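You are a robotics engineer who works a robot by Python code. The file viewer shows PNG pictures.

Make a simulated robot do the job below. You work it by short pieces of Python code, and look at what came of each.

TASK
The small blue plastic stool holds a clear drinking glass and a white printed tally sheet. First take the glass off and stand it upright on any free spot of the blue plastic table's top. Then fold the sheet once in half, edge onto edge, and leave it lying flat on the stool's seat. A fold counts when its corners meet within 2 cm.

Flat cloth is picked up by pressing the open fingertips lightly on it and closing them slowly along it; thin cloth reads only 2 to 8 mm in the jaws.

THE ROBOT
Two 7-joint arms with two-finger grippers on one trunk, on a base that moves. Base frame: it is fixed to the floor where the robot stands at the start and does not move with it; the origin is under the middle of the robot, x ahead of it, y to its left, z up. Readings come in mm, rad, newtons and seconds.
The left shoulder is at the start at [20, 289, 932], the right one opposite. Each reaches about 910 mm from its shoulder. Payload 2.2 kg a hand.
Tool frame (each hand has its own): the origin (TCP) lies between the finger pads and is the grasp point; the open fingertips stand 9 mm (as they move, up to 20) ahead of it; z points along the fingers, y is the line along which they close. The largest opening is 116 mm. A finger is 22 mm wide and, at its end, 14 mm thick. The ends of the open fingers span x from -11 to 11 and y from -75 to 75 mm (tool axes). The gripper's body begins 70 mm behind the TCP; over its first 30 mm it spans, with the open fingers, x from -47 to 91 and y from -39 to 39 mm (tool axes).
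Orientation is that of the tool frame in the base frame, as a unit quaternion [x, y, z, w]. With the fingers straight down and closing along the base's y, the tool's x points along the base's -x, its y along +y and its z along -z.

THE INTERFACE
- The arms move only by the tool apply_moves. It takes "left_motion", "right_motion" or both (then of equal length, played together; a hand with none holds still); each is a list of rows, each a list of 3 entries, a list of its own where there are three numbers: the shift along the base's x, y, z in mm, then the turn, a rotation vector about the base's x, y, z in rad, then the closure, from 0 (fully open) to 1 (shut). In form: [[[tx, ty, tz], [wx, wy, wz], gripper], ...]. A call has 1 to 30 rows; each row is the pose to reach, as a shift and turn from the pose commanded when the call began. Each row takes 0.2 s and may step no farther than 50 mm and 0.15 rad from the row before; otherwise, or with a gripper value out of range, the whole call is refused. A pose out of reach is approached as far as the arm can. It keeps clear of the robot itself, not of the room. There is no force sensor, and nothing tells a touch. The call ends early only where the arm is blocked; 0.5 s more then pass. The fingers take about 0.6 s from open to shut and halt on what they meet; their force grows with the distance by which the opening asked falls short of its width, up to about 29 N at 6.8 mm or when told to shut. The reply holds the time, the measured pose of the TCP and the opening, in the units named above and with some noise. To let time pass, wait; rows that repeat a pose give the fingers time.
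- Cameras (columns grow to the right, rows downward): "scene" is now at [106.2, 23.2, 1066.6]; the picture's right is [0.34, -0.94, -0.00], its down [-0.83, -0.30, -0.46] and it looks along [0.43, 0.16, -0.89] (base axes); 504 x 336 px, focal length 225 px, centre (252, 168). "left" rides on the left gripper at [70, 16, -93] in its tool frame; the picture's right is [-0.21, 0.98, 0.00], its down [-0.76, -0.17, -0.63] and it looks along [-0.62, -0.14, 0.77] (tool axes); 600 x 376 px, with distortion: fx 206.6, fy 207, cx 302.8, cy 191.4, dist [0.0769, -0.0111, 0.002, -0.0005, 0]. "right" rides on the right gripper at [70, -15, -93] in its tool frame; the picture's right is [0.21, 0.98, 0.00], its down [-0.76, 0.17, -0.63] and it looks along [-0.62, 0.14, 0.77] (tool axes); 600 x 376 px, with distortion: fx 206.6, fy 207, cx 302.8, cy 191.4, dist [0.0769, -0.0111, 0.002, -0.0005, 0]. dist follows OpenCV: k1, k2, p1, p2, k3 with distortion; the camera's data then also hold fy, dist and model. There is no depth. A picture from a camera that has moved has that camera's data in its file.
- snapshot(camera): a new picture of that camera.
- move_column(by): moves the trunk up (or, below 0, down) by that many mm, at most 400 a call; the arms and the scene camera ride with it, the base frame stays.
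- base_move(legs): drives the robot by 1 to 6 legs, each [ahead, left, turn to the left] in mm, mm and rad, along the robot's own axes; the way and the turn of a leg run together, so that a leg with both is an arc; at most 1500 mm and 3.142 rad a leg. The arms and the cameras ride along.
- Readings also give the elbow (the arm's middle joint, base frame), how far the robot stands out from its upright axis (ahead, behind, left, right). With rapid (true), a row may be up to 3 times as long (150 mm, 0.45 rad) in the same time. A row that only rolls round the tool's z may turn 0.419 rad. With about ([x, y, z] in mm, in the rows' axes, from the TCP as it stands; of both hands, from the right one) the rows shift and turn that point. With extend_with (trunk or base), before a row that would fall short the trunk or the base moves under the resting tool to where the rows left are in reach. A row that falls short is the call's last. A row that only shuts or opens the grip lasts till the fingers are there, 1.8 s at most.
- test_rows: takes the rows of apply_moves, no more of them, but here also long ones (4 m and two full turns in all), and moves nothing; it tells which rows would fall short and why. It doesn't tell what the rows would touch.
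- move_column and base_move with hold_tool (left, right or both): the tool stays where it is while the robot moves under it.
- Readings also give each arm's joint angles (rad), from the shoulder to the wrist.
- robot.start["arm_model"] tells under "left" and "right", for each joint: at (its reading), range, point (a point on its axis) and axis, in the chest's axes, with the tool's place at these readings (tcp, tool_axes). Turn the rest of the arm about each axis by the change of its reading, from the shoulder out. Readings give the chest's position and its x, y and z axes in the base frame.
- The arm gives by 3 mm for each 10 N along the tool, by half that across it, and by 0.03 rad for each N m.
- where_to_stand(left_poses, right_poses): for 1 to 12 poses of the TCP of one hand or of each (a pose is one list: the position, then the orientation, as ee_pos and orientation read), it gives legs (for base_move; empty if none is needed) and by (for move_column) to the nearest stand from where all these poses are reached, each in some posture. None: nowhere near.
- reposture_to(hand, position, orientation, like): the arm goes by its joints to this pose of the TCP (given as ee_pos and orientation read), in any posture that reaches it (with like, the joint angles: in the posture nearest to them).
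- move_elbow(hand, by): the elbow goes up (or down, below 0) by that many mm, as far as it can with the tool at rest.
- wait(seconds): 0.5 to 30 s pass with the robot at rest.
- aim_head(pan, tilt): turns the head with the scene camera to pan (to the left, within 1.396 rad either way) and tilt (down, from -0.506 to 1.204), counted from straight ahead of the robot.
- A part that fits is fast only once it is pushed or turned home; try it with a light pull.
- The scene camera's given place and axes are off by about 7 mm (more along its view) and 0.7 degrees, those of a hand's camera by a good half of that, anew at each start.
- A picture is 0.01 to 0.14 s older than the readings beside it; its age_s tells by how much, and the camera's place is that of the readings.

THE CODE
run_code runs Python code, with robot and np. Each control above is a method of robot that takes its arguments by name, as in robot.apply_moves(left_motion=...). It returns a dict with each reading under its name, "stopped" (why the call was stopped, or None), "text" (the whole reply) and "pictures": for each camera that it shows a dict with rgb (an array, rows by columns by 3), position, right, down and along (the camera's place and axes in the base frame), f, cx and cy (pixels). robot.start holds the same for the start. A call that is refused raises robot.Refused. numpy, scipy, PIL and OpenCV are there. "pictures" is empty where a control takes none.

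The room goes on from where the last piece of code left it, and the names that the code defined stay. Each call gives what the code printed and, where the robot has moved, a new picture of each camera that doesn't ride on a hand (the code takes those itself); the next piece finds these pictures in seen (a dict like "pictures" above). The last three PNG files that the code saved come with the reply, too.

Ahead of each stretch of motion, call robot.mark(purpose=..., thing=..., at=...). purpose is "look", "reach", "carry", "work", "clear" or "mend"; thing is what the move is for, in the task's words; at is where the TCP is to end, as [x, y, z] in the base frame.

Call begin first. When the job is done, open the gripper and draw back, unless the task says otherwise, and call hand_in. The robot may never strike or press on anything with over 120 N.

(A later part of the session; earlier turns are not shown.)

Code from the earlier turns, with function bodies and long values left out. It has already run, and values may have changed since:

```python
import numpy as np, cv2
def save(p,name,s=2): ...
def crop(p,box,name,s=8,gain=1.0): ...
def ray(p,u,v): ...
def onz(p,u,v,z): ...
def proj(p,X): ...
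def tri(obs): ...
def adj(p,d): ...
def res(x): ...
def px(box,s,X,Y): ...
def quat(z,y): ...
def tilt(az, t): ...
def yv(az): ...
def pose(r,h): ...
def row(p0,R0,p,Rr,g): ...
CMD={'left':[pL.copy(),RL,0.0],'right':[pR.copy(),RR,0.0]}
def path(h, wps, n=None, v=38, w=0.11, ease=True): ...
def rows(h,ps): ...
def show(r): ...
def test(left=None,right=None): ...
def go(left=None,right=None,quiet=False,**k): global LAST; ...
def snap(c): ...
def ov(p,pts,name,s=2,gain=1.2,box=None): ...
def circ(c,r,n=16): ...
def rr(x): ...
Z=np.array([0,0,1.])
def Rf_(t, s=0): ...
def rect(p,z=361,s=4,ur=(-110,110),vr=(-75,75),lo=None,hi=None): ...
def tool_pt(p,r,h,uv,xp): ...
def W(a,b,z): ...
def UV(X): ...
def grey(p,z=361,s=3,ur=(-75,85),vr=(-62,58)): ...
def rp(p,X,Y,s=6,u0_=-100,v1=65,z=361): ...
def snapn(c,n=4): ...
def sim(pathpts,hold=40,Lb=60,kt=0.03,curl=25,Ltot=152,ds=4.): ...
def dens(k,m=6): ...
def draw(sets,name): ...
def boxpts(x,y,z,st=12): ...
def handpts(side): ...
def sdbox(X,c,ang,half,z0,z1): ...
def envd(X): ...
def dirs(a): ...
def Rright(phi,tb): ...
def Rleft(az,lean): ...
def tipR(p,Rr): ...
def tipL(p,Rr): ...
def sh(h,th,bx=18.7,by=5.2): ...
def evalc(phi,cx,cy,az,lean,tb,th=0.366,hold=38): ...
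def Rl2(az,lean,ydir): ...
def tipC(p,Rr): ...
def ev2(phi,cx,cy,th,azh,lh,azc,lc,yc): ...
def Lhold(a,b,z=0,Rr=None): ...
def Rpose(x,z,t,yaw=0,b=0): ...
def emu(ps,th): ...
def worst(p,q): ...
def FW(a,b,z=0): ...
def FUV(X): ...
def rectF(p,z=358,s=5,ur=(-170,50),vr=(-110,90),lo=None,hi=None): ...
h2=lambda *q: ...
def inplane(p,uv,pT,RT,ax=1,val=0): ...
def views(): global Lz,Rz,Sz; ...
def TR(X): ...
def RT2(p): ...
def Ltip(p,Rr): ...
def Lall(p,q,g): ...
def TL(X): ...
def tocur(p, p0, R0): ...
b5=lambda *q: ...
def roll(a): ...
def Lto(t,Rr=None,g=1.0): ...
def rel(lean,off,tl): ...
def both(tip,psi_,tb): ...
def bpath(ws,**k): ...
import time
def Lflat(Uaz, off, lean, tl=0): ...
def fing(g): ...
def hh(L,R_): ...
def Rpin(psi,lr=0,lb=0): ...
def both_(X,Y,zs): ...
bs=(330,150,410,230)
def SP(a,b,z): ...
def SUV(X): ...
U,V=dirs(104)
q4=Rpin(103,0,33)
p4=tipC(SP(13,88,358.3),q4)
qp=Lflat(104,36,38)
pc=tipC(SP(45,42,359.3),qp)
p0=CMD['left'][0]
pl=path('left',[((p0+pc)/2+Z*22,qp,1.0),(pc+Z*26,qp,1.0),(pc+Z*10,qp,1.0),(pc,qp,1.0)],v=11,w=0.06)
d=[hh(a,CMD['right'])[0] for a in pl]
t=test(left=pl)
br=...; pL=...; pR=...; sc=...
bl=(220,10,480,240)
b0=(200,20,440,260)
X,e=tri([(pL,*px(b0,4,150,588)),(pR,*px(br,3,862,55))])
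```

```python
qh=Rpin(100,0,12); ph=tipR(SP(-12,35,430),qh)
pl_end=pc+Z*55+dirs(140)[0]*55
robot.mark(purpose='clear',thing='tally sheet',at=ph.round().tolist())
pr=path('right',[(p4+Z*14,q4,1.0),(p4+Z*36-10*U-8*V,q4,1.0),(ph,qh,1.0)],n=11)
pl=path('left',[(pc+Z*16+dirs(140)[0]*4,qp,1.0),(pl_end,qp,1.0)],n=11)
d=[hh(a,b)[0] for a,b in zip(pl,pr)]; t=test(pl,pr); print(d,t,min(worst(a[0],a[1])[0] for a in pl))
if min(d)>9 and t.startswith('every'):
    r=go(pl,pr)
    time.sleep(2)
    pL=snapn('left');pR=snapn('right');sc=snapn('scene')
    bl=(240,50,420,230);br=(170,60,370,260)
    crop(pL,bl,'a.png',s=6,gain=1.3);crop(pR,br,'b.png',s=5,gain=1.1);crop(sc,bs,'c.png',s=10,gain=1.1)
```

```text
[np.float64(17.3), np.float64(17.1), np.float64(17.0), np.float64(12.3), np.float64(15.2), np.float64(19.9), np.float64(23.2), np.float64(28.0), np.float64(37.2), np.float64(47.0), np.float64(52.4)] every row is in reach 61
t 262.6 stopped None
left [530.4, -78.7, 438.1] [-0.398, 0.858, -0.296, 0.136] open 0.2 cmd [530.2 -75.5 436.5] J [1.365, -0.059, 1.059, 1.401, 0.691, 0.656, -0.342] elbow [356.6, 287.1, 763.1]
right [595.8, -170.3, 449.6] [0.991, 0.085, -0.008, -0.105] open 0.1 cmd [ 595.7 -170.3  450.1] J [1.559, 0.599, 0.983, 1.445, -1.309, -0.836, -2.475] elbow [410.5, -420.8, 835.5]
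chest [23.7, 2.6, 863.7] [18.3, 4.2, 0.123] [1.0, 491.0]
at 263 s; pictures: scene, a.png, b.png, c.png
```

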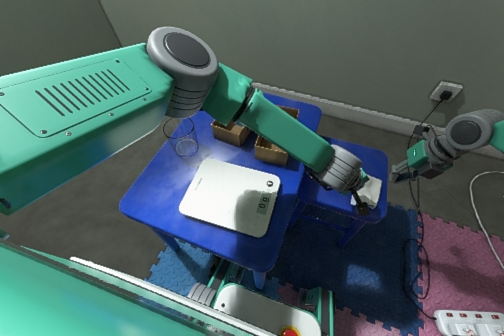

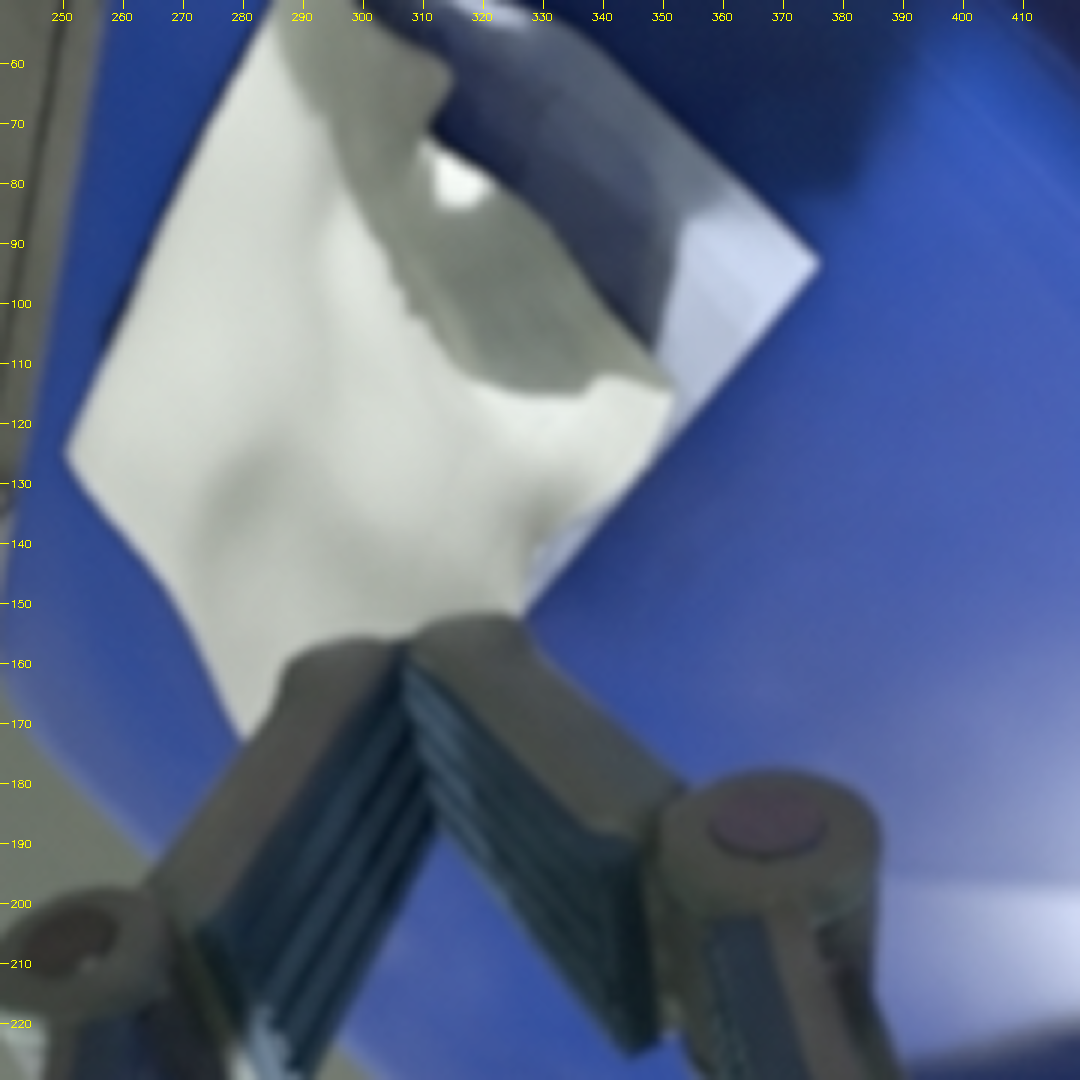

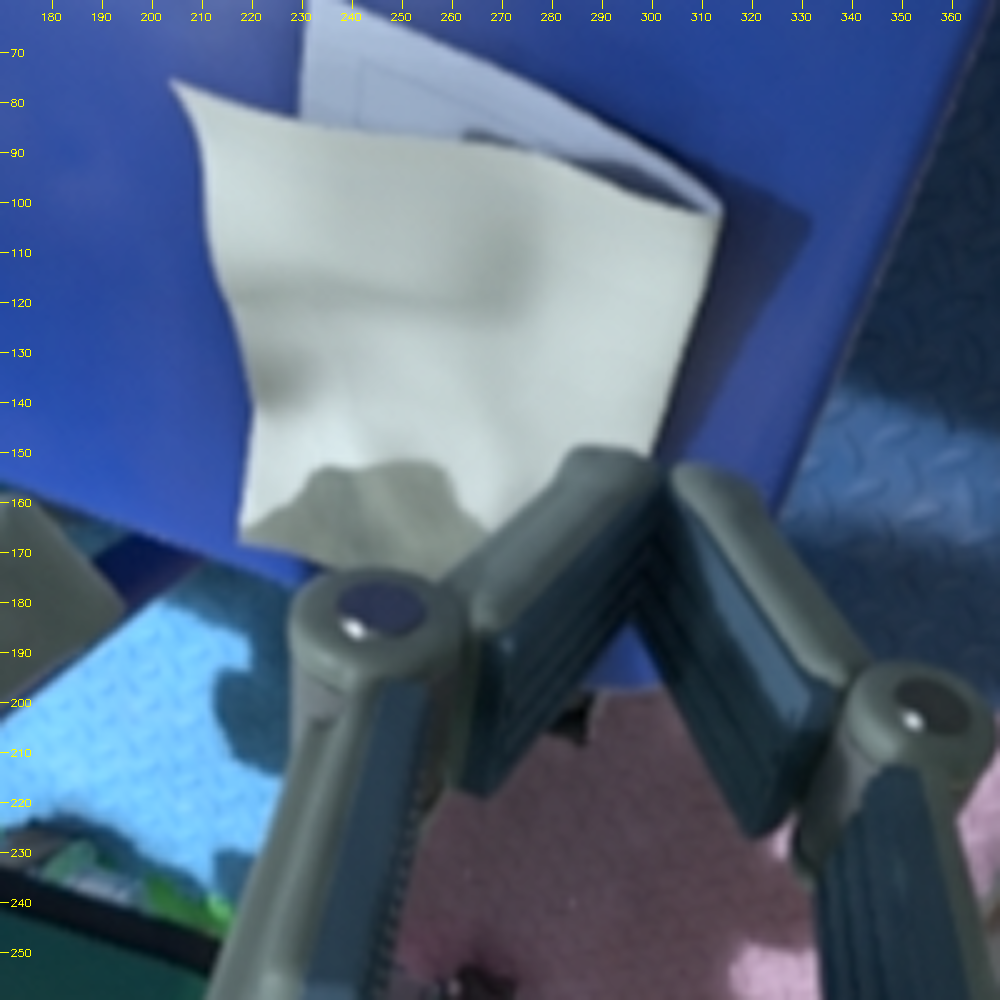

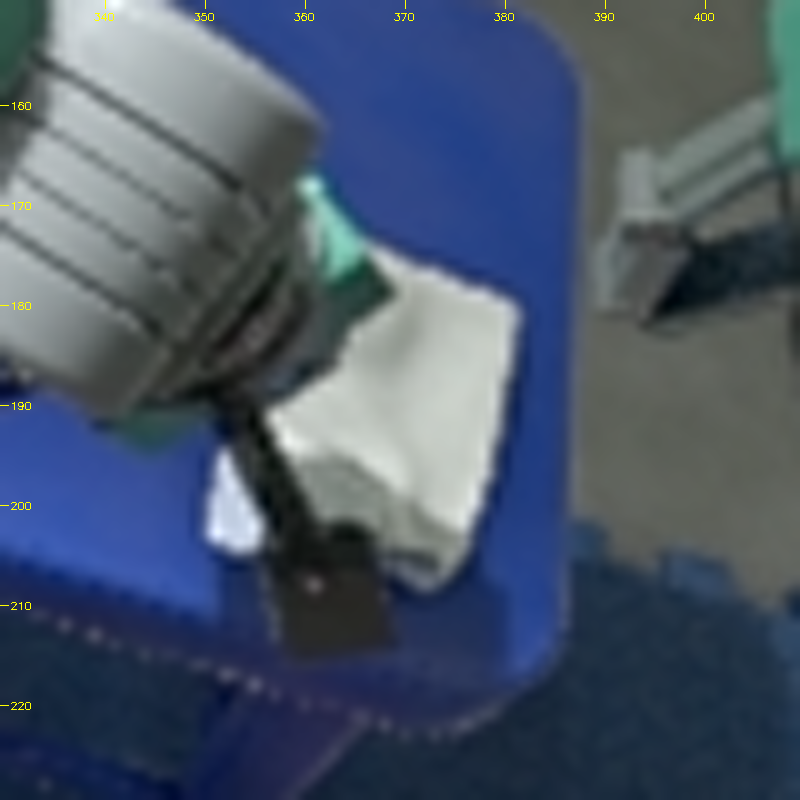

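```python
b0=(240,50,420,230);b1=(170,60,370,260)
X,e=tri([(pL,*px(b0,6,678,393)),(pR,*px(b1,5,238,542))]); print('flapL',X,e); flapL=X
X,e=tri([(pL,*px(b0,6,64,455)),(pR,*px(b1,5,722,212))]); print('foldR',X,e)
print('FL',[onz(pL,*px(b0,6,822,264),z).round(1) for z in(362,365,370)])
for z in(375,385,395,405): print('flapR',onz(pR,*px(b1,5,168,76),z).round(),((proj(pL,onz(pR,*px(b1,5,168,76),z))-b0[:2]+.5)*6).round())
bl=(235,15,395,185);br=(185,35,335,185)
crop(pL,bl,'a.png',s=6,gain=1.4);crop(pR,br,'b.png',s=6,gain=1.1)
print(pL['position'],pR['position'])
```

```text
flapL [518.4 -89.6 380.2] [0.8, 0.8]
foldR [ 619.4 -154.2  379.9] [1.2, 1.2]
FL [array([508.3, -88.8, 362. ]), array([506.6, -88.7, 365. ]), array([503.9, -88.6, 370. ])]
flapR [597. -67. 375.] [469. 766.]
flapR [601. -73. 385.] [400. 782.]
flapR [605. -79. 395.] [331. 800.]
flapR [609. -84. 405.] [259. 817.]
[431.6 -86.  503. ] [ 665.4 -164.   545.2]
at 263 s; pictures: a.png, b.png
```

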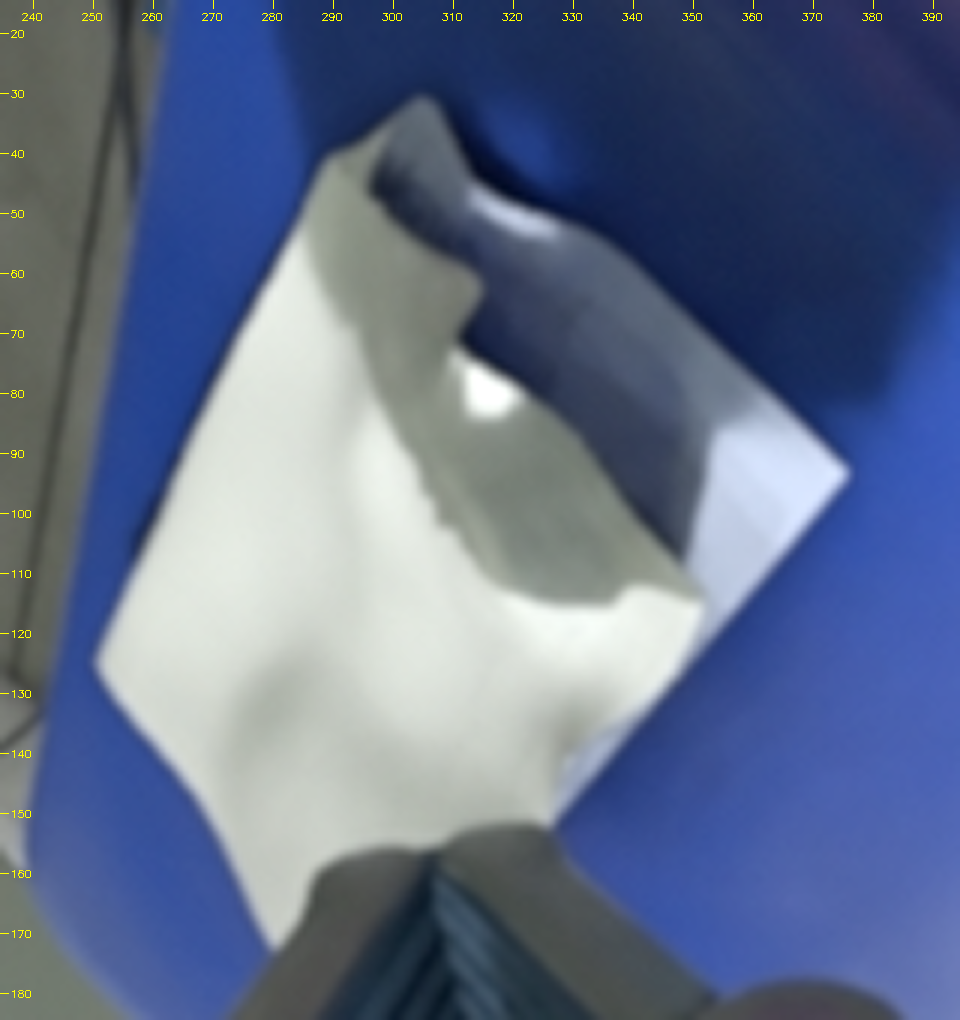

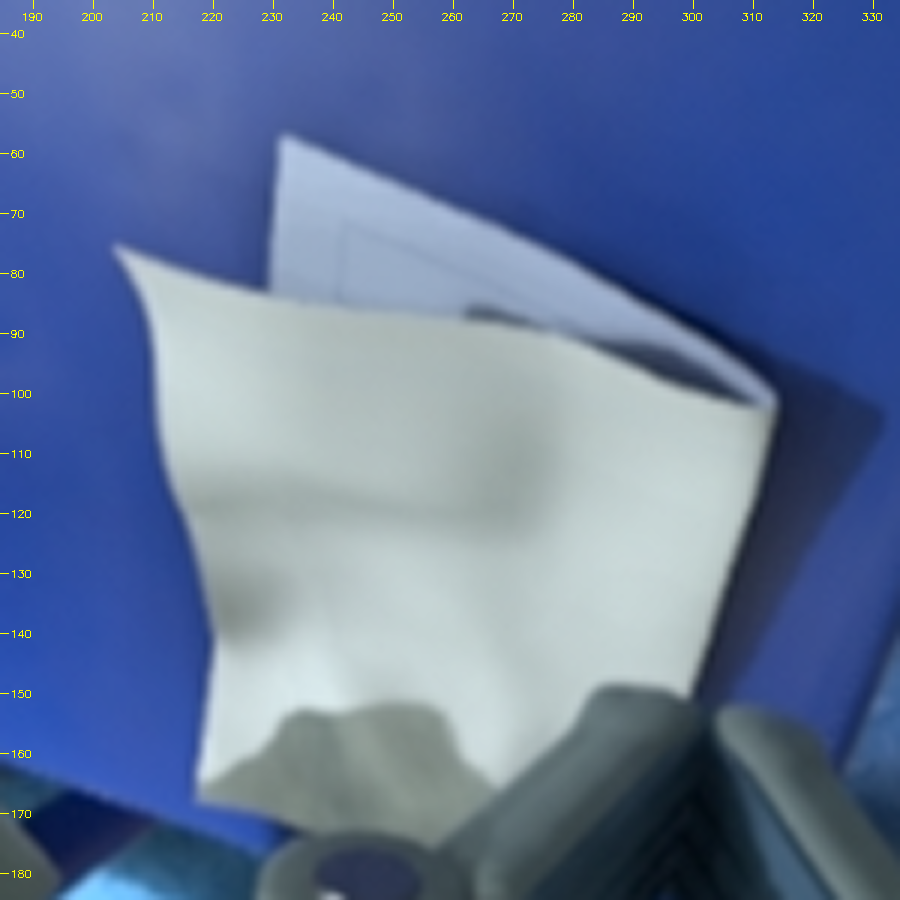

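```python
FRp=onz(pR,*px(br,6,282,133),359.5); print('FR',FRp.round(1))
fR=np.array([619.4,-154.2,379.9])
for z in(380,385,390,395,400): 
    X=onz(pR,*px(br,6,112,243),z); print(X.round(1),np.linalg.norm(X-fR).round(1),np.linalg.norm(X-FRp).round(1),np.linalg.norm(X-flapL).round(1))
print(np.linalg.norm(FRp-fR))
for X,Y in[(425,93),(330,158),(370,190),(482,290),(455,345),(580,430)]:
    print((X,Y),[onz(pL,*px(bl,6,X,Y),z).round().tolist() for z in(365,375,385)])
print([tri([(pL,*px(bl,6,*a)),(sc,*px(bs,10,*b))]) for a,b in[((425,93),(430,592)),((330,158),(470,540))]])
```

```text
FR [614.8 -80.3 359.5]
[599.1 -70.1 380. ] 86.5 27.8 83.0
[601.1 -72.9 385. ] 83.5 29.9 84.5
[603.1 -75.8 390. ] 80.7 33.0 86.3
[605.1 -78.6 395. ] 78.4 36.8 88.6
[607.1 -81.5 400. ] 76.5 41.2 91.2
76.83088058452385
(425, 93) [[518.0, -150.0, 365.0], [512.0, -145.0, 375.0], [506.0, -141.0, 385.0]]
(330, 158) [[532.0, -157.0, 365.0], [525.0, -152.0, 375.0], [518.0, -147.0, 385.0]]
(370, 190) [[531.0, -151.0, 365.0], [523.0, -146.0, 375.0], [516.0, -142.0, 385.0]]
(482, 290) [[527.0, -134.0, 365.0], [520.0, -130.0, 375.0], [513.0, -127.0, 385.0]]
(455, 345) [[535.0, -133.0, 365.0], [527.0, -130.0, 375.0], [520.0, -126.0, 385.0]]
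(580, 430) [[528.0, -115.0, 365.0], [521.0, -113.0, 375.0], [514.0, -111.0, 385.0]]
[(array([ 545.2, -169.4,  324.3]), [1.3, 1.3]), (array([ 565.9, -177.8,  324.9]), [3.8, 3.8])]
at 263 s; pictures: none, as the robot has not moved
```

```python
O=np.array([620,-158,0.]); U,V=dirs(95)
def curve(pts,box,s,n=30):
    P=np.array([px(box,s,*p) for p in pts]); return np.vstack([np.linspace(P[i],P[i+1],n) for i in range(len(P)-1)])
def match(pA,ptsA,boxA,sA,pB,ptsB,boxB,sB):
    C=curve(ptsB,boxB,sB); out=[]
    for a in ptsA:
        res=[tri([(pA,*px(boxA,sA,*a)),(pB,*c)]) for c in C]; i=int(np.argmin([e[0] for X,e in res])); out.append((a,SUV(res[i][0]).tolist(),res[i][1][0]))
    return out
for o in match(pR,[(197,797),(208,720),(215,640),(205,590),(185,520)],br,6,pL,[(705,600),(660,680),(590,730),(555,770),(550,815)],bl,6): print('front',o)
for o in match(pR,[(775,410),(700,398),(620,370),(540,342),(450,328),(350,312),(250,293)],br,6,pL,[(95,662),(150,735),(200,795),(240,880),(275,950)],bl,6): print('right',o)
for o in match(pR,[(775,410),(745,500),(720,600),(695,695)],br,6,pL,[(95,662),(150,545),(220,390),(300,230),(330,158)],bl,6): print('fold',o)
print(SUV(flapL),SUV(FRp),SUV([508,-89,362]))
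```

```text
front ((197, 797), [76.7, 94.9, 379.8], 0.6)
front ((208, 720), [78.0, 83.4, 373.6], 0.0)
front ((215, 640), [77.0, 67.3, 374.4], 0.0)
front ((205, 590), [77.4, 57.7, 377.3], 0.0)
front ((185, 520), [81.2, 49.1, 375.0], 0.9)
right ((775, 410), [3.8, 1.0, 379.8], 1.2)
right ((700, 398), [11.9, 2.8, 382.2], 0.0)
right ((620, 370), [22.1, 2.8, 383.8], 0.1)
right ((540, 342), [32.2, 3.0, 384.8], 0.1)
right ((450, 328), [42.2, 4.2, 388.6], 0.1)
right ((350, 312), [52.7, 5.4, 393.3], 0.0)
right ((250, 293), [62.8, 6.3, 397.5], 0.1)
fold ((775, 410), [3.1, 2.5, 375.9], 0.1)
fold ((745, 500), [3.5, 15.6, 373.3], 0.1)
fold ((720, 600), [2.8, 32.8, 367.8], 0.0)
fold ((695, 695), [2.2, 51.9, 362.1], 0.0)
[ 77.   95.3 380.2] [ 77.9  -1.6 359.5] [ 78.5 105.6 362. ]
at 263 s; pictures: none, as the robot has not moved
```

```python
def G(w): return (114.4-w)/116
qR=Rpin(95,0,0); pRr=tipC(SP(37,12,359.6),qR); gR=G(48)
for lean in(18,24,30):
    qL=Rpin(275,lean,0); pLl=tipC(SP(46,92,359.3),qL); gL=G(36)
    pl=path('left',[(pLl+Z*42,qL,gL),(pLl+Z*28,qL,gL),(pLl,qL,gL)],n=14); pr=path('right',[(pRr+Z*58,qR,gR),(pRr+Z*40,qR,gR),(pRr,qR,gR)],n=14)
    print(lean,pLl.round(),[hh(a,b)[0] for a,b in zip(pl,pr)],worst(pLl,qL),test(pl,pr)[:300])
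```

```text
18 [ 528. -120.  382.] [np.float64(47.7), np.float64(37.5), np.float64(27.4), np.float64(31.3), np.float64(20.8), np.float64(14.5), np.float64(10.5), np.float64(7.9), np.float64(5.4), np.float64(2.1), np.float64(5.7), np.float64(4.5), np.float64(6.7), np.float64(4.5)] (146, array([-14.,  40., -42.]), array([525., -80., 427.])) left hand would fall short: row 11, 12, 13, 14 (row 11: the arm would meet the robot's body; short by 2.0 mm and 0.087 rad; no clear posture reaches the last pose from here; it does with the base 0.0 mm ahead and -100.0 to the left; it does with the tool turned by [-0.314, -0.401, -0.122] rad about 
24 [ 526. -120.  382.] [np.float64(47.9), np.float64(38.0), np.float64(28.8), np.float64(33.3), np.float64(25.2), np.float64(16.0), np.float64(15.2), np.float64(9.6), np.float64(11.7), np.float64(10.6), np.float64(12.6), np.float64(14.5), np.float64(14.7), np.float64(14.7)] (146, array([-14.,  40., -42.]), array([518., -81., 427.])) left hand would fall short: row 12, 13, 14 (row 12: the arm would meet the robot's body; short by 4.0 mm and 0.052 rad; no clear posture reaches the last pose from here; it does with the base 0.0 mm ahead and -100.0 to the left; it does with the tool turned by [-0.471, -0.035, -0.209] rad about the 
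30 [ 523. -120.  382.] [np.float64(48.1), np.float64(38.4), np.float64(30.2), np.float64(35.3), np.float64(29.8), np.float64(19.4), np.float64(20.8), np.float64(17.2), np.float64(20.8), np.float64(21.6), np.float64(24.2), np.float64(27.1), np.float64(27.0), np.float64(27.1)] (146, array([-14.,  40., -42.]), array([511., -81., 426.])) left hand would fall short: row 13, 14 (row 13: the arm would meet the robot's body; short by 28.0 mm and 0.017 rad; no clear posture reaches the last pose from here; it does with the base 0.0 mm ahead and -100.0 to the left; it does with the tool turned by [-0.454, -0.035, -0.262] rad about the bas
at 263 s; pictures: scene
```

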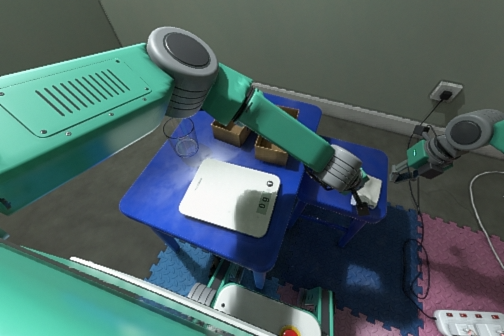

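```python
for psi,lean in((80,24),(80,30),(75,24),(75,30),(70,28)):
    qL=Rpin(180+psi,lean,0); pLl=tipC(SP(46,91,359.3),qL); gL=G(38)
    pl=path('left',[(pLl+Z*42,qL,gL),(pLl+Z*28,qL,gL),(pLl,qL,gL)],n=14); pr=path('right',[(pRr+Z*58,qR,gR),(pRr+Z*40,qR,gR),(pRr,qR,gR)],n=14)
    print(psi,lean,pLl.round(),min(hh(a,b)[0] for a,b in zip(pl,pr)),hh(pl[-1],pr[-1]),test(pl,pr)[:130])
```

```text
80 24 [ 527. -120.  382.] 8.6 (np.float64(9.7), array([-52.,  20., -85.]), array([-52., -20., -98.])) every row is in reach
80 30 [ 524. -120.  382.] 16.9 (np.float64(22.2), array([-52.,  20., -85.]), array([-52., -20., -98.])) every row is in reach
75 24 [ 527. -120.  382.] 7.4 (np.float64(7.8), array([-52.,  20., -85.]), array([-52., -20., -98.])) every row is in reach
75 30 [ 524. -120.  382.] 17.0 (np.float64(20.5), array([-52.,  20., -85.]), array([-52., -20., -98.])) every row is in reach
70 28 [ 525. -120.  383.] 14.2 (np.float64(14.6), array([-52.,  20., -85.]), array([-52., -20., -98.])) every row is in reach
at 263 s; pictures: scene
```

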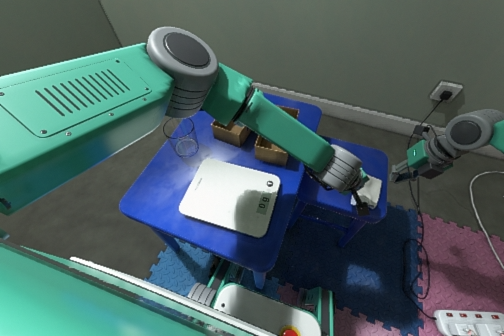

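```python
qL=Rpin(260,30,0); pLl=tipC(SP(46,89,359.3),qL); gL=G(38)
robot.mark(purpose='work',thing='tally sheet',at=pRr.round().tolist())
pl=path('left',[(pLl+Z*40+V*6,qL,gL),(pLl+Z*24,qL,gL),(pLl+Z*7,qL,gL),(pLl,qL,gL)],n=16); pr=path('right',[(pRr+Z*58,qR,gR),(pRr+Z*40,qR,gR),(pRr+Z*8,qR,gR),(pRr,qR,gR)],n=16)
d=[hh(a,b)[0] for a,b in zip(pl,pr)]; t=test(pl,pr); print(d,t)
print([(round(a[0][2]),round(a[2],2),round(b[0][2]),round(b[2],2)) for a,b in zip(pl,pr)])
if min(d)>9 and t.startswith('every'):
    r=go(pl,pr)
    time.sleep(1.5)
    pL=snapn('left');pR=snapn('right');sc=snapn('scene')
    bl=(190,70,450,270);br=(170,70,430,270)
    crop(pL,bl,'a.png',s=4,gain=1.3);crop(pR,br,'b.png',s=4,gain=1.1);crop(sc,bs,'c.png',s=10,gain=1.1)
```

```text
[np.float64(49.0), np.float64(41.1), np.float64(33.3), np.float64(36.3), np.float64(35.6), np.float64(29.4), np.float64(23.9), np.float64(26.0), np.float64(21.1), np.float64(22.9), np.float64(24.5), np.float64(25.8), np.float64(26.2), np.float64(25.1), np.float64(20.1), np.float64(20.4)] every row is in reach
[(436, 0.99, 450, 0.98), (436, 0.97, 450, 0.94), (436, 0.94, 449, 0.89), (436, 0.92, 448, 0.83), (436, 0.89, 447, 0.78), (435, 0.86, 445, 0.73), (434, 0.84, 444, 0.68), (434, 0.81, 441, 0.63), (432, 0.79, 438, 0.58), (431, 0.76, 431, 0.57), (429, 0.73, 420, 0.57), (427, 0.71, 411, 0.57), (425, 0.68, 401, 0.57), (421, 0.66, 392, 0.57), (395, 0.66, 384, 0.57), (382, 0.66, 380, 0.57)]
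t 266.3 stopped None
left [526.6, -121.5, 384.5] [0.086, 0.963, -0.023, 0.255] open 38.3 cmd [ 526.3 -119.7  382.5] J [1.213, -0.372, 1.031, 0.983, 0.888, 0.929, -1.641] elbow [322.7, 175.3, 727.1]
right [604.6, -121.4, 381.2] [0.999, 0.043, 0.0, 0.0] open 48.1 cmd [ 604.8 -122.2  380.3] J [1.459, 0.307, 0.887, 1.199, -1.393, -0.864, -2.234] elbow [433.8, -325.7, 796.5]
chest [22.5, 1.5, 864.1] [18.3, 4.2, 0.123] [1.0, 491.0]
at 266 s; pictures: scene, a.png, b.png, c.png
```

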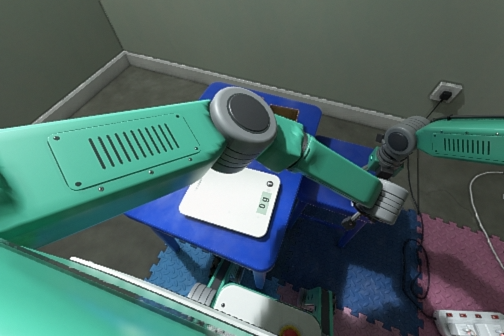

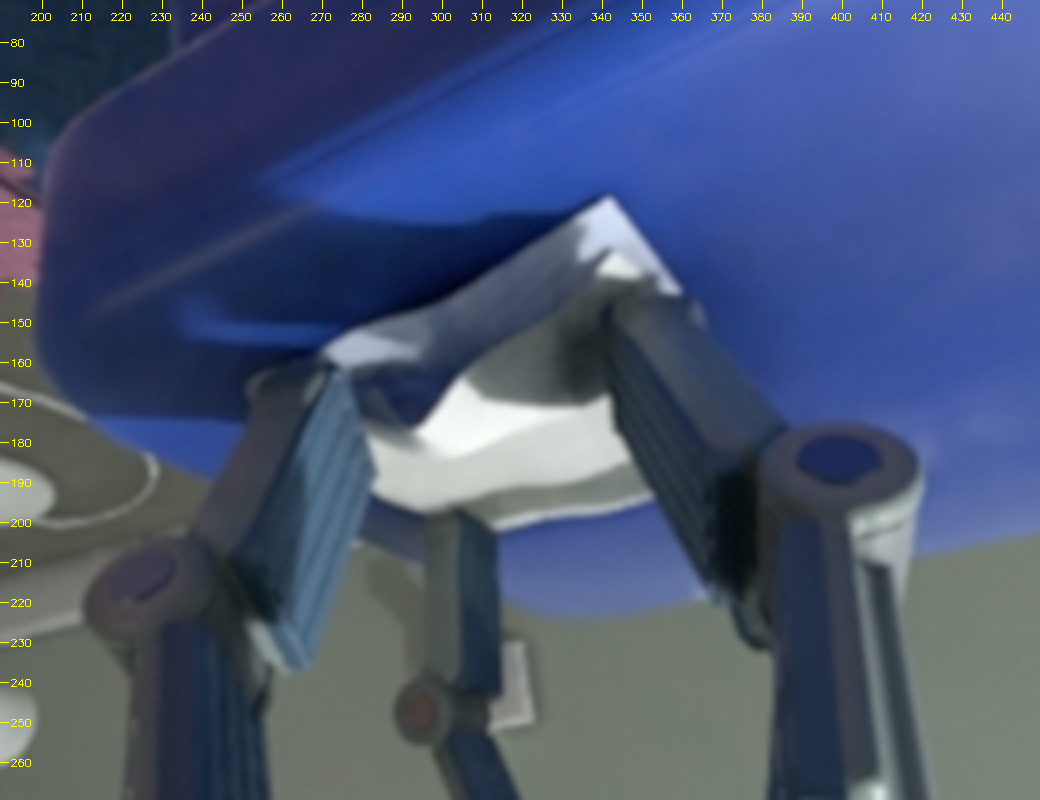

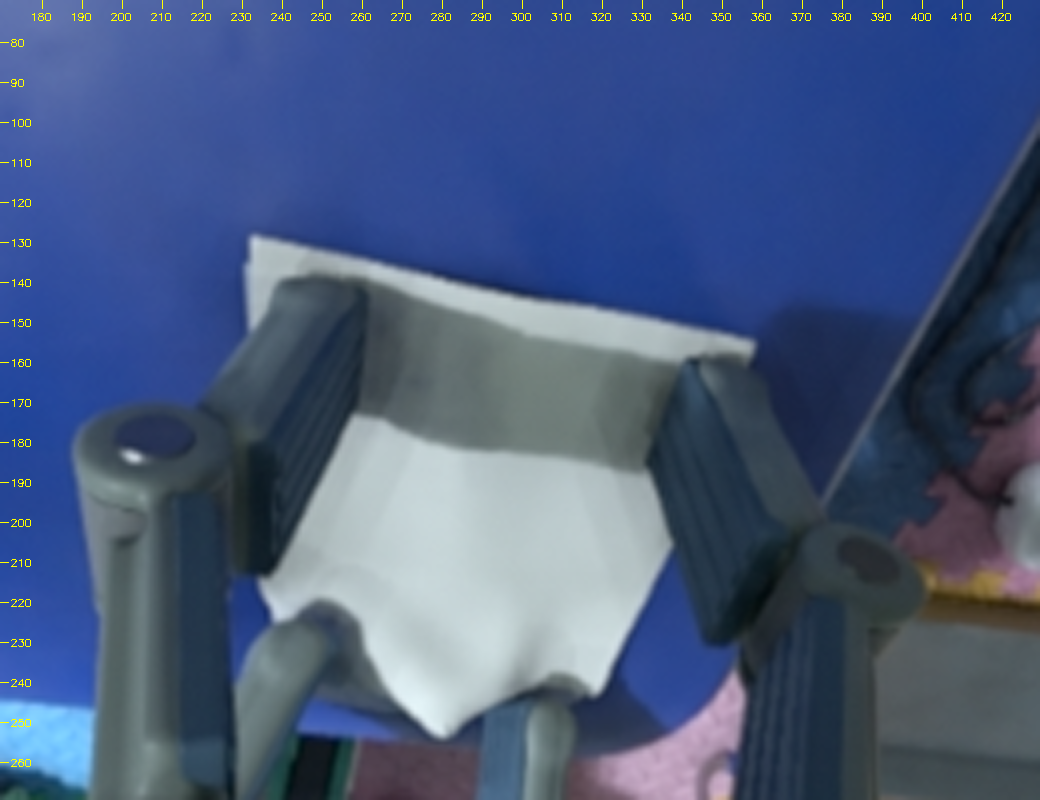

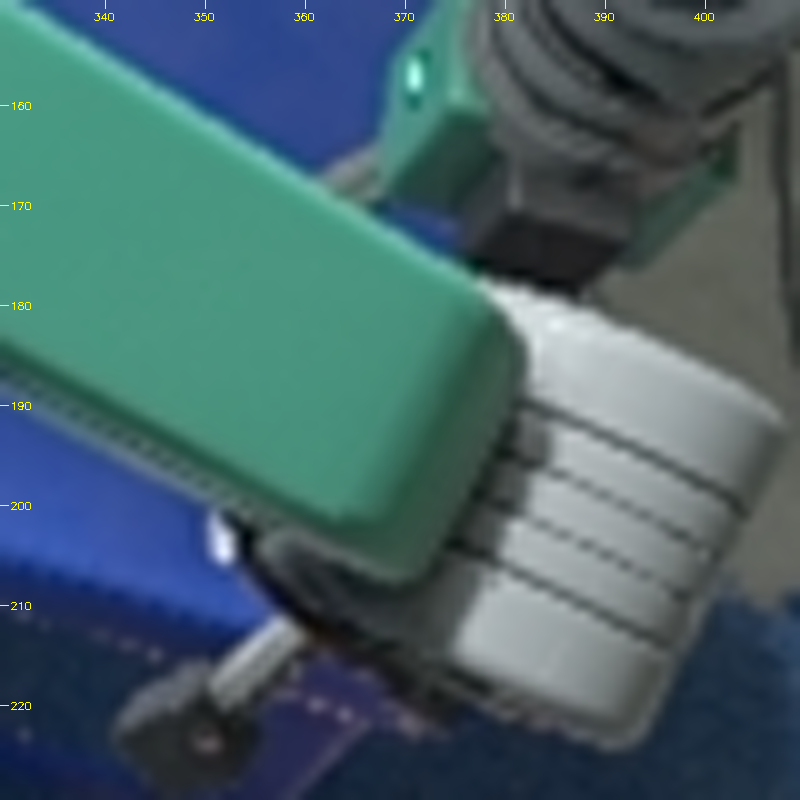

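```python
robot.mark(purpose='clear',thing='tally sheet',at=(pRr+Z*55).round().tolist())
pl=path('left',[(pLl+Z*16+V*2,qL,gL),(pLl+Z*50+V*25,qL,gL)],n=7); pr=path('right',[(pRr+Z*18,qR,gR),(pRr+Z*58-V*6,qR,gR)],n=7)
print([hh(a,b)[0] for a,b in zip(pl,pr)],test(pl,pr))
r=go(pl,pr)
time.sleep(2)
pL=snapn('left');pR=snapn('right');sc=snapn('scene')
bl=(235,50,395,200);br=(225,70,375,220)
crop(pL,bl,'a.png',s=6,gain=1.3);crop(pR,br,'b.png',s=6,gain=1.1)
```

```text
[np.float64(20.5), np.float64(21.6), np.float64(23.9), np.float64(29.2), np.float64(37.3), np.float64(45.6), np.float64(50.3)] every row is in reach
t 268.2 stopped None
left [500.2, -124.2, 434.1] [0.086, 0.963, -0.023, 0.255] open 38.3 cmd [ 501.4 -121.9  432.5] J [1.312, -0.325, 1.084, 1.203, 0.88, 1.047, -1.548] elbow [339.7, 190.7, 756.5]
right [610.3, -121.7, 438.6] [0.999, 0.042, -0.001, -0.001] open 48.1 cmd [ 610.8 -121.7  438.3] J [1.564, 0.349, 0.904, 1.299, -1.372, -0.927, -2.215] elbow [435.9, -339.1, 835.1]
chest [23.3, 2.7, 866.9] [18.3, 4.2, 0.123] [1.0, 491.0]
at 268 s; pictures: scene, a.png, b.png
```

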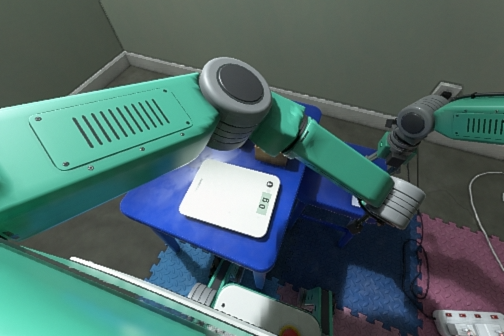

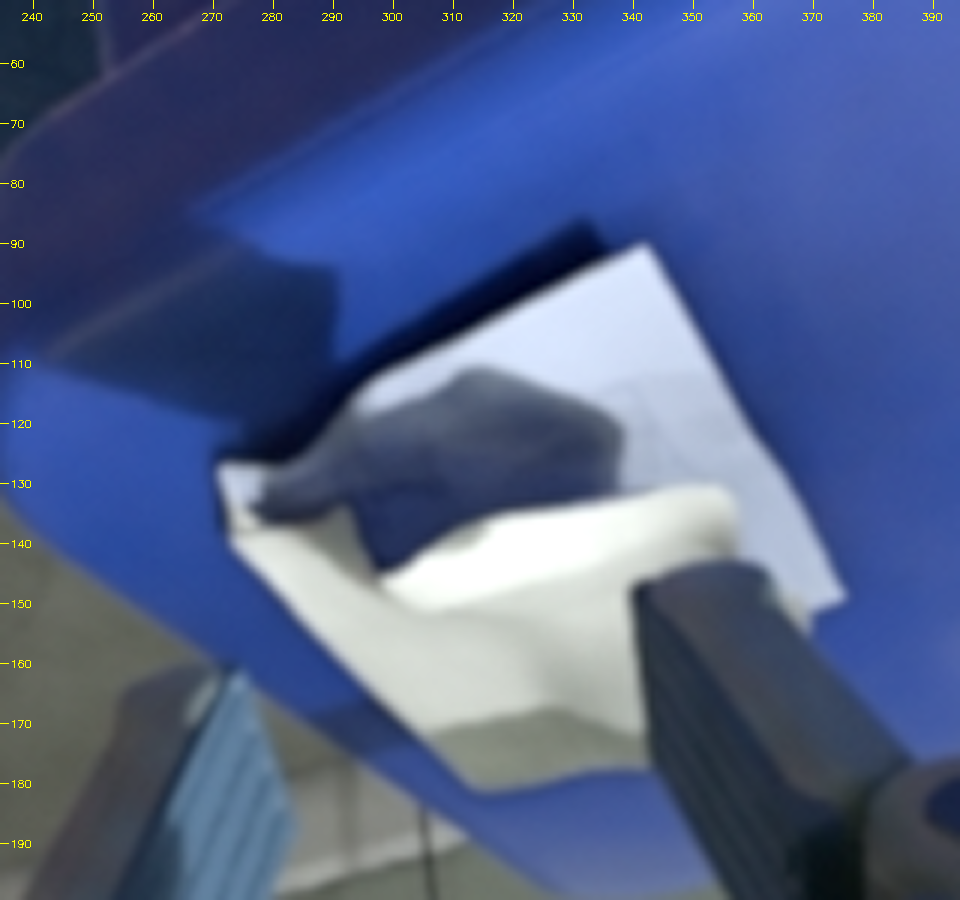

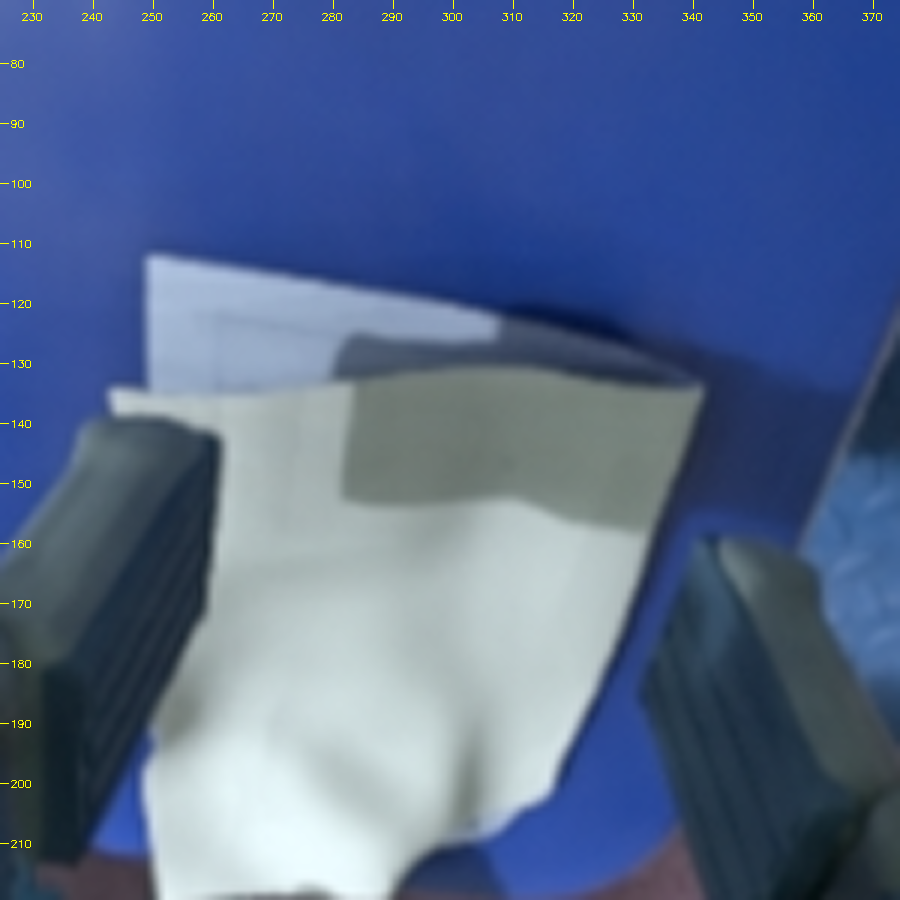

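```python
br=(225,95,365,245)
crop(pR,br,'b.png',s=7,gain=1.1)
b1=(225,70,375,220)
FRp=onz(pR,*px(b1,6,145,253),359.5); print('FR',SUV(FRp), tri([(pR,*px(b1,6,145,253)),(pL,*px(bl,6,848,598))]))
X,e=tri([(pR,*px(b1,6,706,385)),(pL,*px(bl,6,476,795))]); print('foldR',SUV(X),e); fR=X
for z in(375,380,385,390,395,400): 
    X=onz(pR,*px(b1,6,108,388),z); print(SUV(X),np.linalg.norm(X-fR).round(1),np.linalg.norm(X-FRp).round(1),((proj(pL,X)-bl[:2]+.5)*6).round())
print('FL',[SUV(onz(pL,*px(bl,6,648,243),z)) for z in(362,367,372)])
for z in(380,390,400):
    X=onz(pL,*px(bl,6,728,492),z); print('flapL',SUV(X),((proj(pR,X)-br[:2]+.5)*7).round())
```

```text
FR [ 81.5   2.8 359.5] (array([611.4, -76.1, 363.1]), [1.5, 1.5])
foldR [  6.3  -3.2 378.2] [0.2, 0.2]
[ 82.6  15.5 375. ] 78.6 20.1 [846. 620.]
[ 81.6  13.  380. ] 77.0 22.9 [848. 654.]
[ 80.6  10.5 385. ] 75.8 26.7 [851. 688.]
[ 79.5   8.1 390. ] 75.0 31.0 [853. 721.]
[ 78.5   5.6 395. ] 74.6 35.7 [856. 755.]
[ 77.5   3.1 400. ] 74.6 40.7 [858. 788.]
FL [array([ 73.3,  97.3, 362. ]), array([ 73.8, 102.4, 367. ]), array([ 74.4, 107.4, 372. ])]
flapL [ 73.6  70.  380. ] [174. 683.]
flapL [ 74.8  84.6 390. ] [144. 810.]
flapL [ 76.   99.2 400. ] [113. 936.]
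at 268 s; pictures: b.png
```

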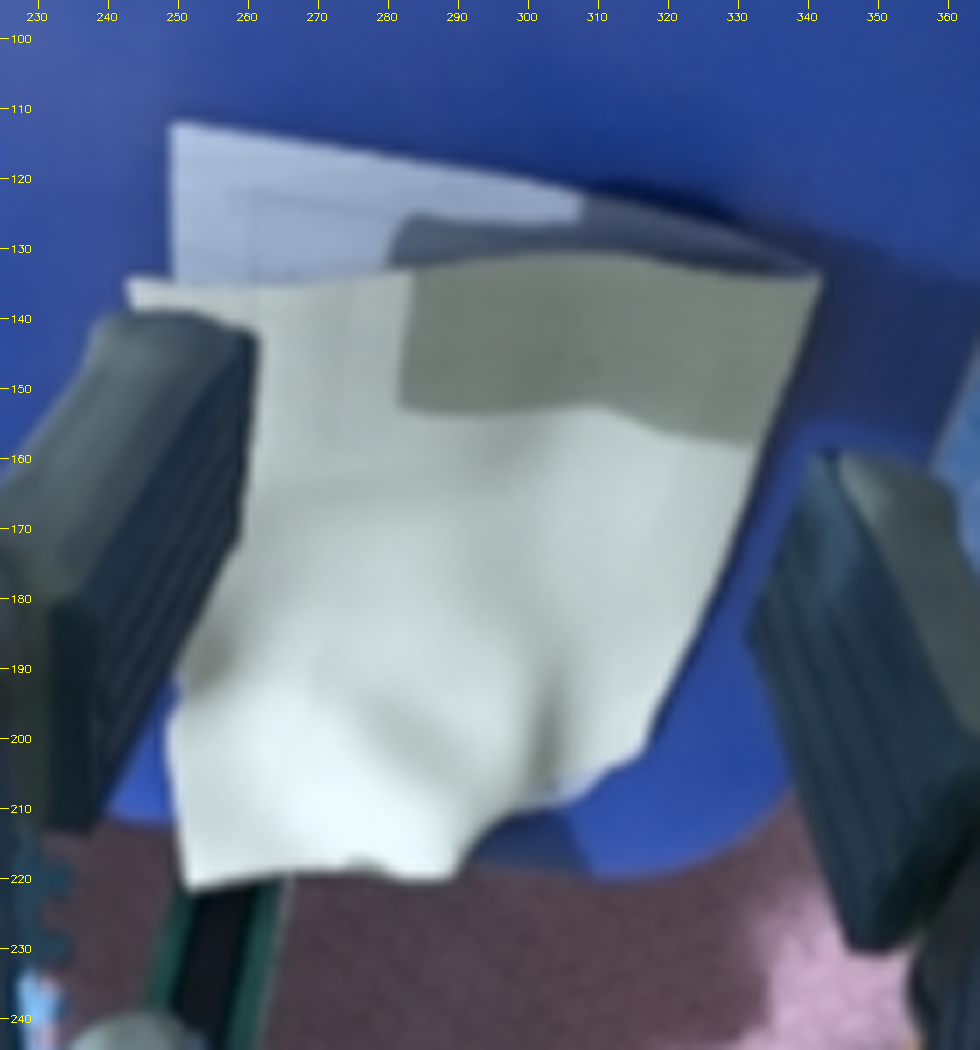

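```python
for o in match(pR,[(822,275),(790,370),(750,470),(710,580),(670,680),(645,745)],br,7,pL,[(476,795),(420,735),(350,660),(290,600),(232,540),(215,465)],bl,6): print('fold',o)
print(SUV(tri([(pR,*px(br,7,187,888)),(pL,*px(bl,6,735,497))])[0]),SUV(tri([(pR,*px(br,7,452,880)),(pL,*px(bl,6,385,575))])[0]))
O=np.array([624,-154,0.]); U,V=dirs(100)
print([SUV(onz(pR,*px(br,7,X,Y),z)) for X,Y,z in[(822,275,378),(750,470,372),(710,580,368),(670,680,366),(645,745,366),(170,122,359.5)]])
```

```text
fold ((822, 275), [6.4, -3.0, 378.2], 0.3)
fold ((790, 370), [6.1, 9.2, 376.9], 0.0)
fold ((750, 470), [6.1, 24.2, 375.2], 0.0)
fold ((710, 580), [5.1, 43.8, 371.4], 0.0)
fold ((670, 680), [5.7, 62.4, 370.6], 0.0)
fold ((645, 745), [5.7, 76.0, 369.7], 0.0)
[ 71.7  92.2 395.8] [ 31.7  91.1 388.4]
[array([  3.1,   1.1, 378. ]), array([  4.2,  29.9, 372. ]), array([  5. ,  50.1, 368. ]), array([  6.9,  70. , 366. ]), array([  8.4,  83.1, 366. ]), array([ 78.1,   0.5, 359.5])]
at 268 s; pictures: none, as the robot has not moved
```

```python
O=np.array([623,-153,0.]); U,V=dirs(96)
qR=Rpin(96,0,0); pS=tipC(SP(25,38,360.0),qR); gS=G(62)
robot.mark(purpose='work',thing='tally sheet',at=pS.round().tolist())
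pr=path('right',[(pS+Z*46,qR,gS),(pS+Z*30,qR,gS),(pS+Z*7,qR,gS),(pS,qR,gS)],n=12)
d=[hh(CMD['left'],b)[0] for b in pr]; t=test(right=pr); print(d,t,[(round(b[0][2]),round(b[2],2)) for b in pr])
if min(d)>9 and t.startswith('every'):
    r=go(right=pr)
    time.sleep(0.5)
    pL=snapn('left');pR=snapn('right')
    bl=(235,50,395,200);br=(190,50,420,270)
    crop(pL,bl,'a.png',s=6,gain=1.3);crop(pR,br,'b.png',s=4,gain=1.1)
```

```text
[np.float64(46.1), np.float64(38.7), np.float64(31.6), np.float64(26.2), np.float64(24.8), np.float64(23.9), np.float64(24.4), np.float64(24.0), np.float64(25.8), np.float64(29.5), np.float64(27.4), np.float64(25.7)] every row is in reach [(438, 0.56), (437, 0.54), (435, 0.51), (431, 0.48), (427, 0.45), (421, 0.45), (412, 0.45), (405, 0.45), (397, 0.45), (390, 0.45), (384, 0.45), (381, 0.45)]
t 271.2 stopped None
left [499.9, -123.9, 434.4] [0.086, 0.963, -0.023, 0.255] open 38.3 cmd [ 501.4 -121.9  432.5] J [1.307, -0.326, 1.08, 1.197, 0.876, 1.044, -1.548] elbow [340.3, 192.1, 756.5]
right [582.6, -131.8, 380.7] [0.999, 0.05, -0.001, 0.0] open 62.6 cmd [ 582.6 -132.1  380.7] J [1.473, 0.342, 0.857, 1.3, -1.45, -0.827, -2.168] elbow [434.9, -337.9, 804.4]
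chest [24.0, 2.1, 869.8] [18.3, 4.2, 0.123] [1.0, 491.0]
at 271 s; pictures: scene, a.png, b.png
```

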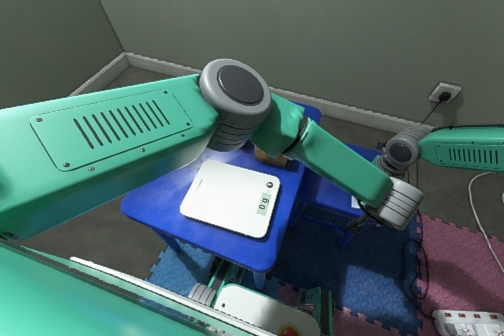

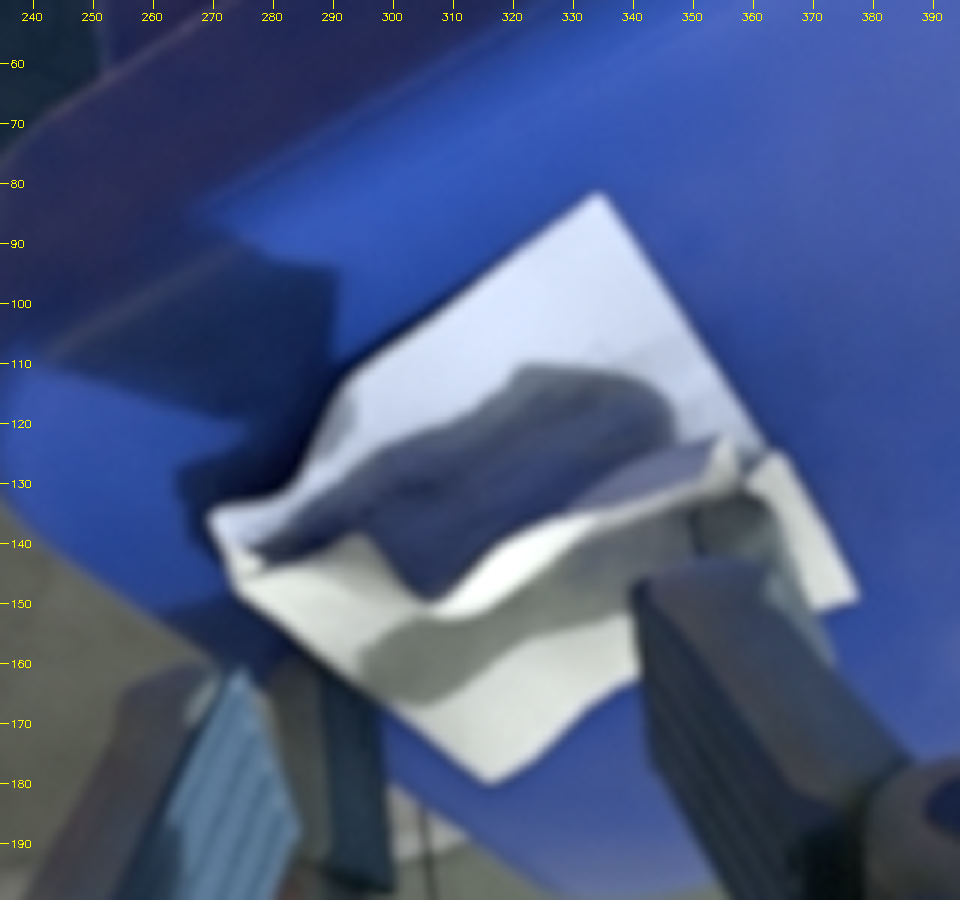

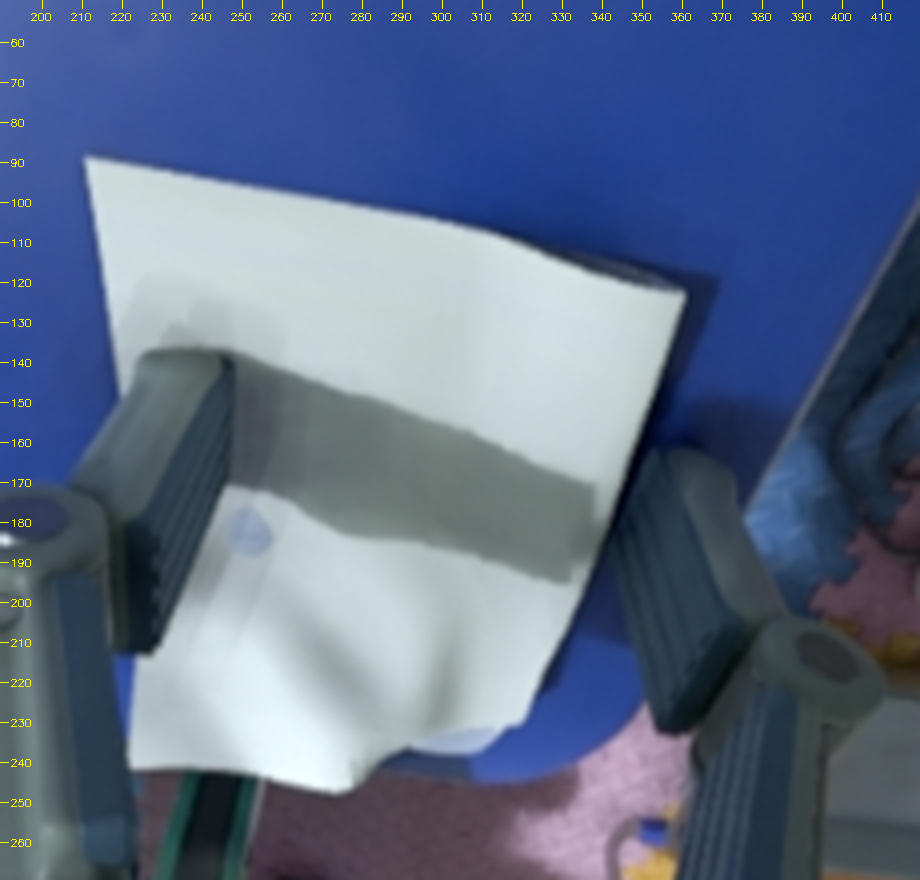

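```python
pS1=pS-Z*1.6
r=go(right=[(pS1,qR,gS),(pS1,qR,gS)])
pr=[(pS1-U*(62-w)/2,qR,G(w)) for w in(58,55,52,50,50,50)]
r=go(right=pr)
time.sleep(0.3)
pL=snapn('left');pR=snapn('right')
crop(pL,bl,'a.png',s=6,gain=1.3);crop(pR,br,'b.png',s=4,gain=1.1)
```

```text
t 271.7 stopped None
left [499.8, -123.9, 434.5] [0.086, 0.963, -0.023, 0.255] open 38.3 cmd [ 501.4 -121.9  432.5] J [1.307, -0.326, 1.08, 1.197, 0.876, 1.044, -1.548] elbow [340.3, 192.1, 756.5]
right [582.2, -131.5, 380.5] [0.999, 0.05, 0.0, -0.001] open 62.6 cmd [ 582.6 -132.1  379.1] J [1.473, 0.342, 0.855, 1.304, -1.452, -0.824, -2.164] elbow [434.9, -337.9, 804.4]
chest [23.8, 2.2, 869.8] [18.3, 4.2, 0.123] [-4.0, 486.0]
t 273.0 stopped None
left [499.8, -123.9, 434.4] [0.086, 0.963, -0.023, 0.255] open 38.3 cmd [ 501.4 -121.9  432.5] J [1.307, -0.326, 1.08, 1.196, 0.876, 1.044, -1.548] elbow [340.3, 192.1, 756.5]
right [581.9, -137.1, 381.0] [0.999, 0.051, 0.003, -0.004] open 49.4 cmd [ 583.2 -138.1  379.1] J [1.48, 0.356, 0.848, 1.316, -1.457, -0.812, -2.162] elbow [434.5, -340.1, 807.8]
chest [23.8, 2.3, 869.8] [18.3, 4.2, 0.123] [-4.0, 486.0]
at 273 s; pictures: scene, a.png, b.png
```

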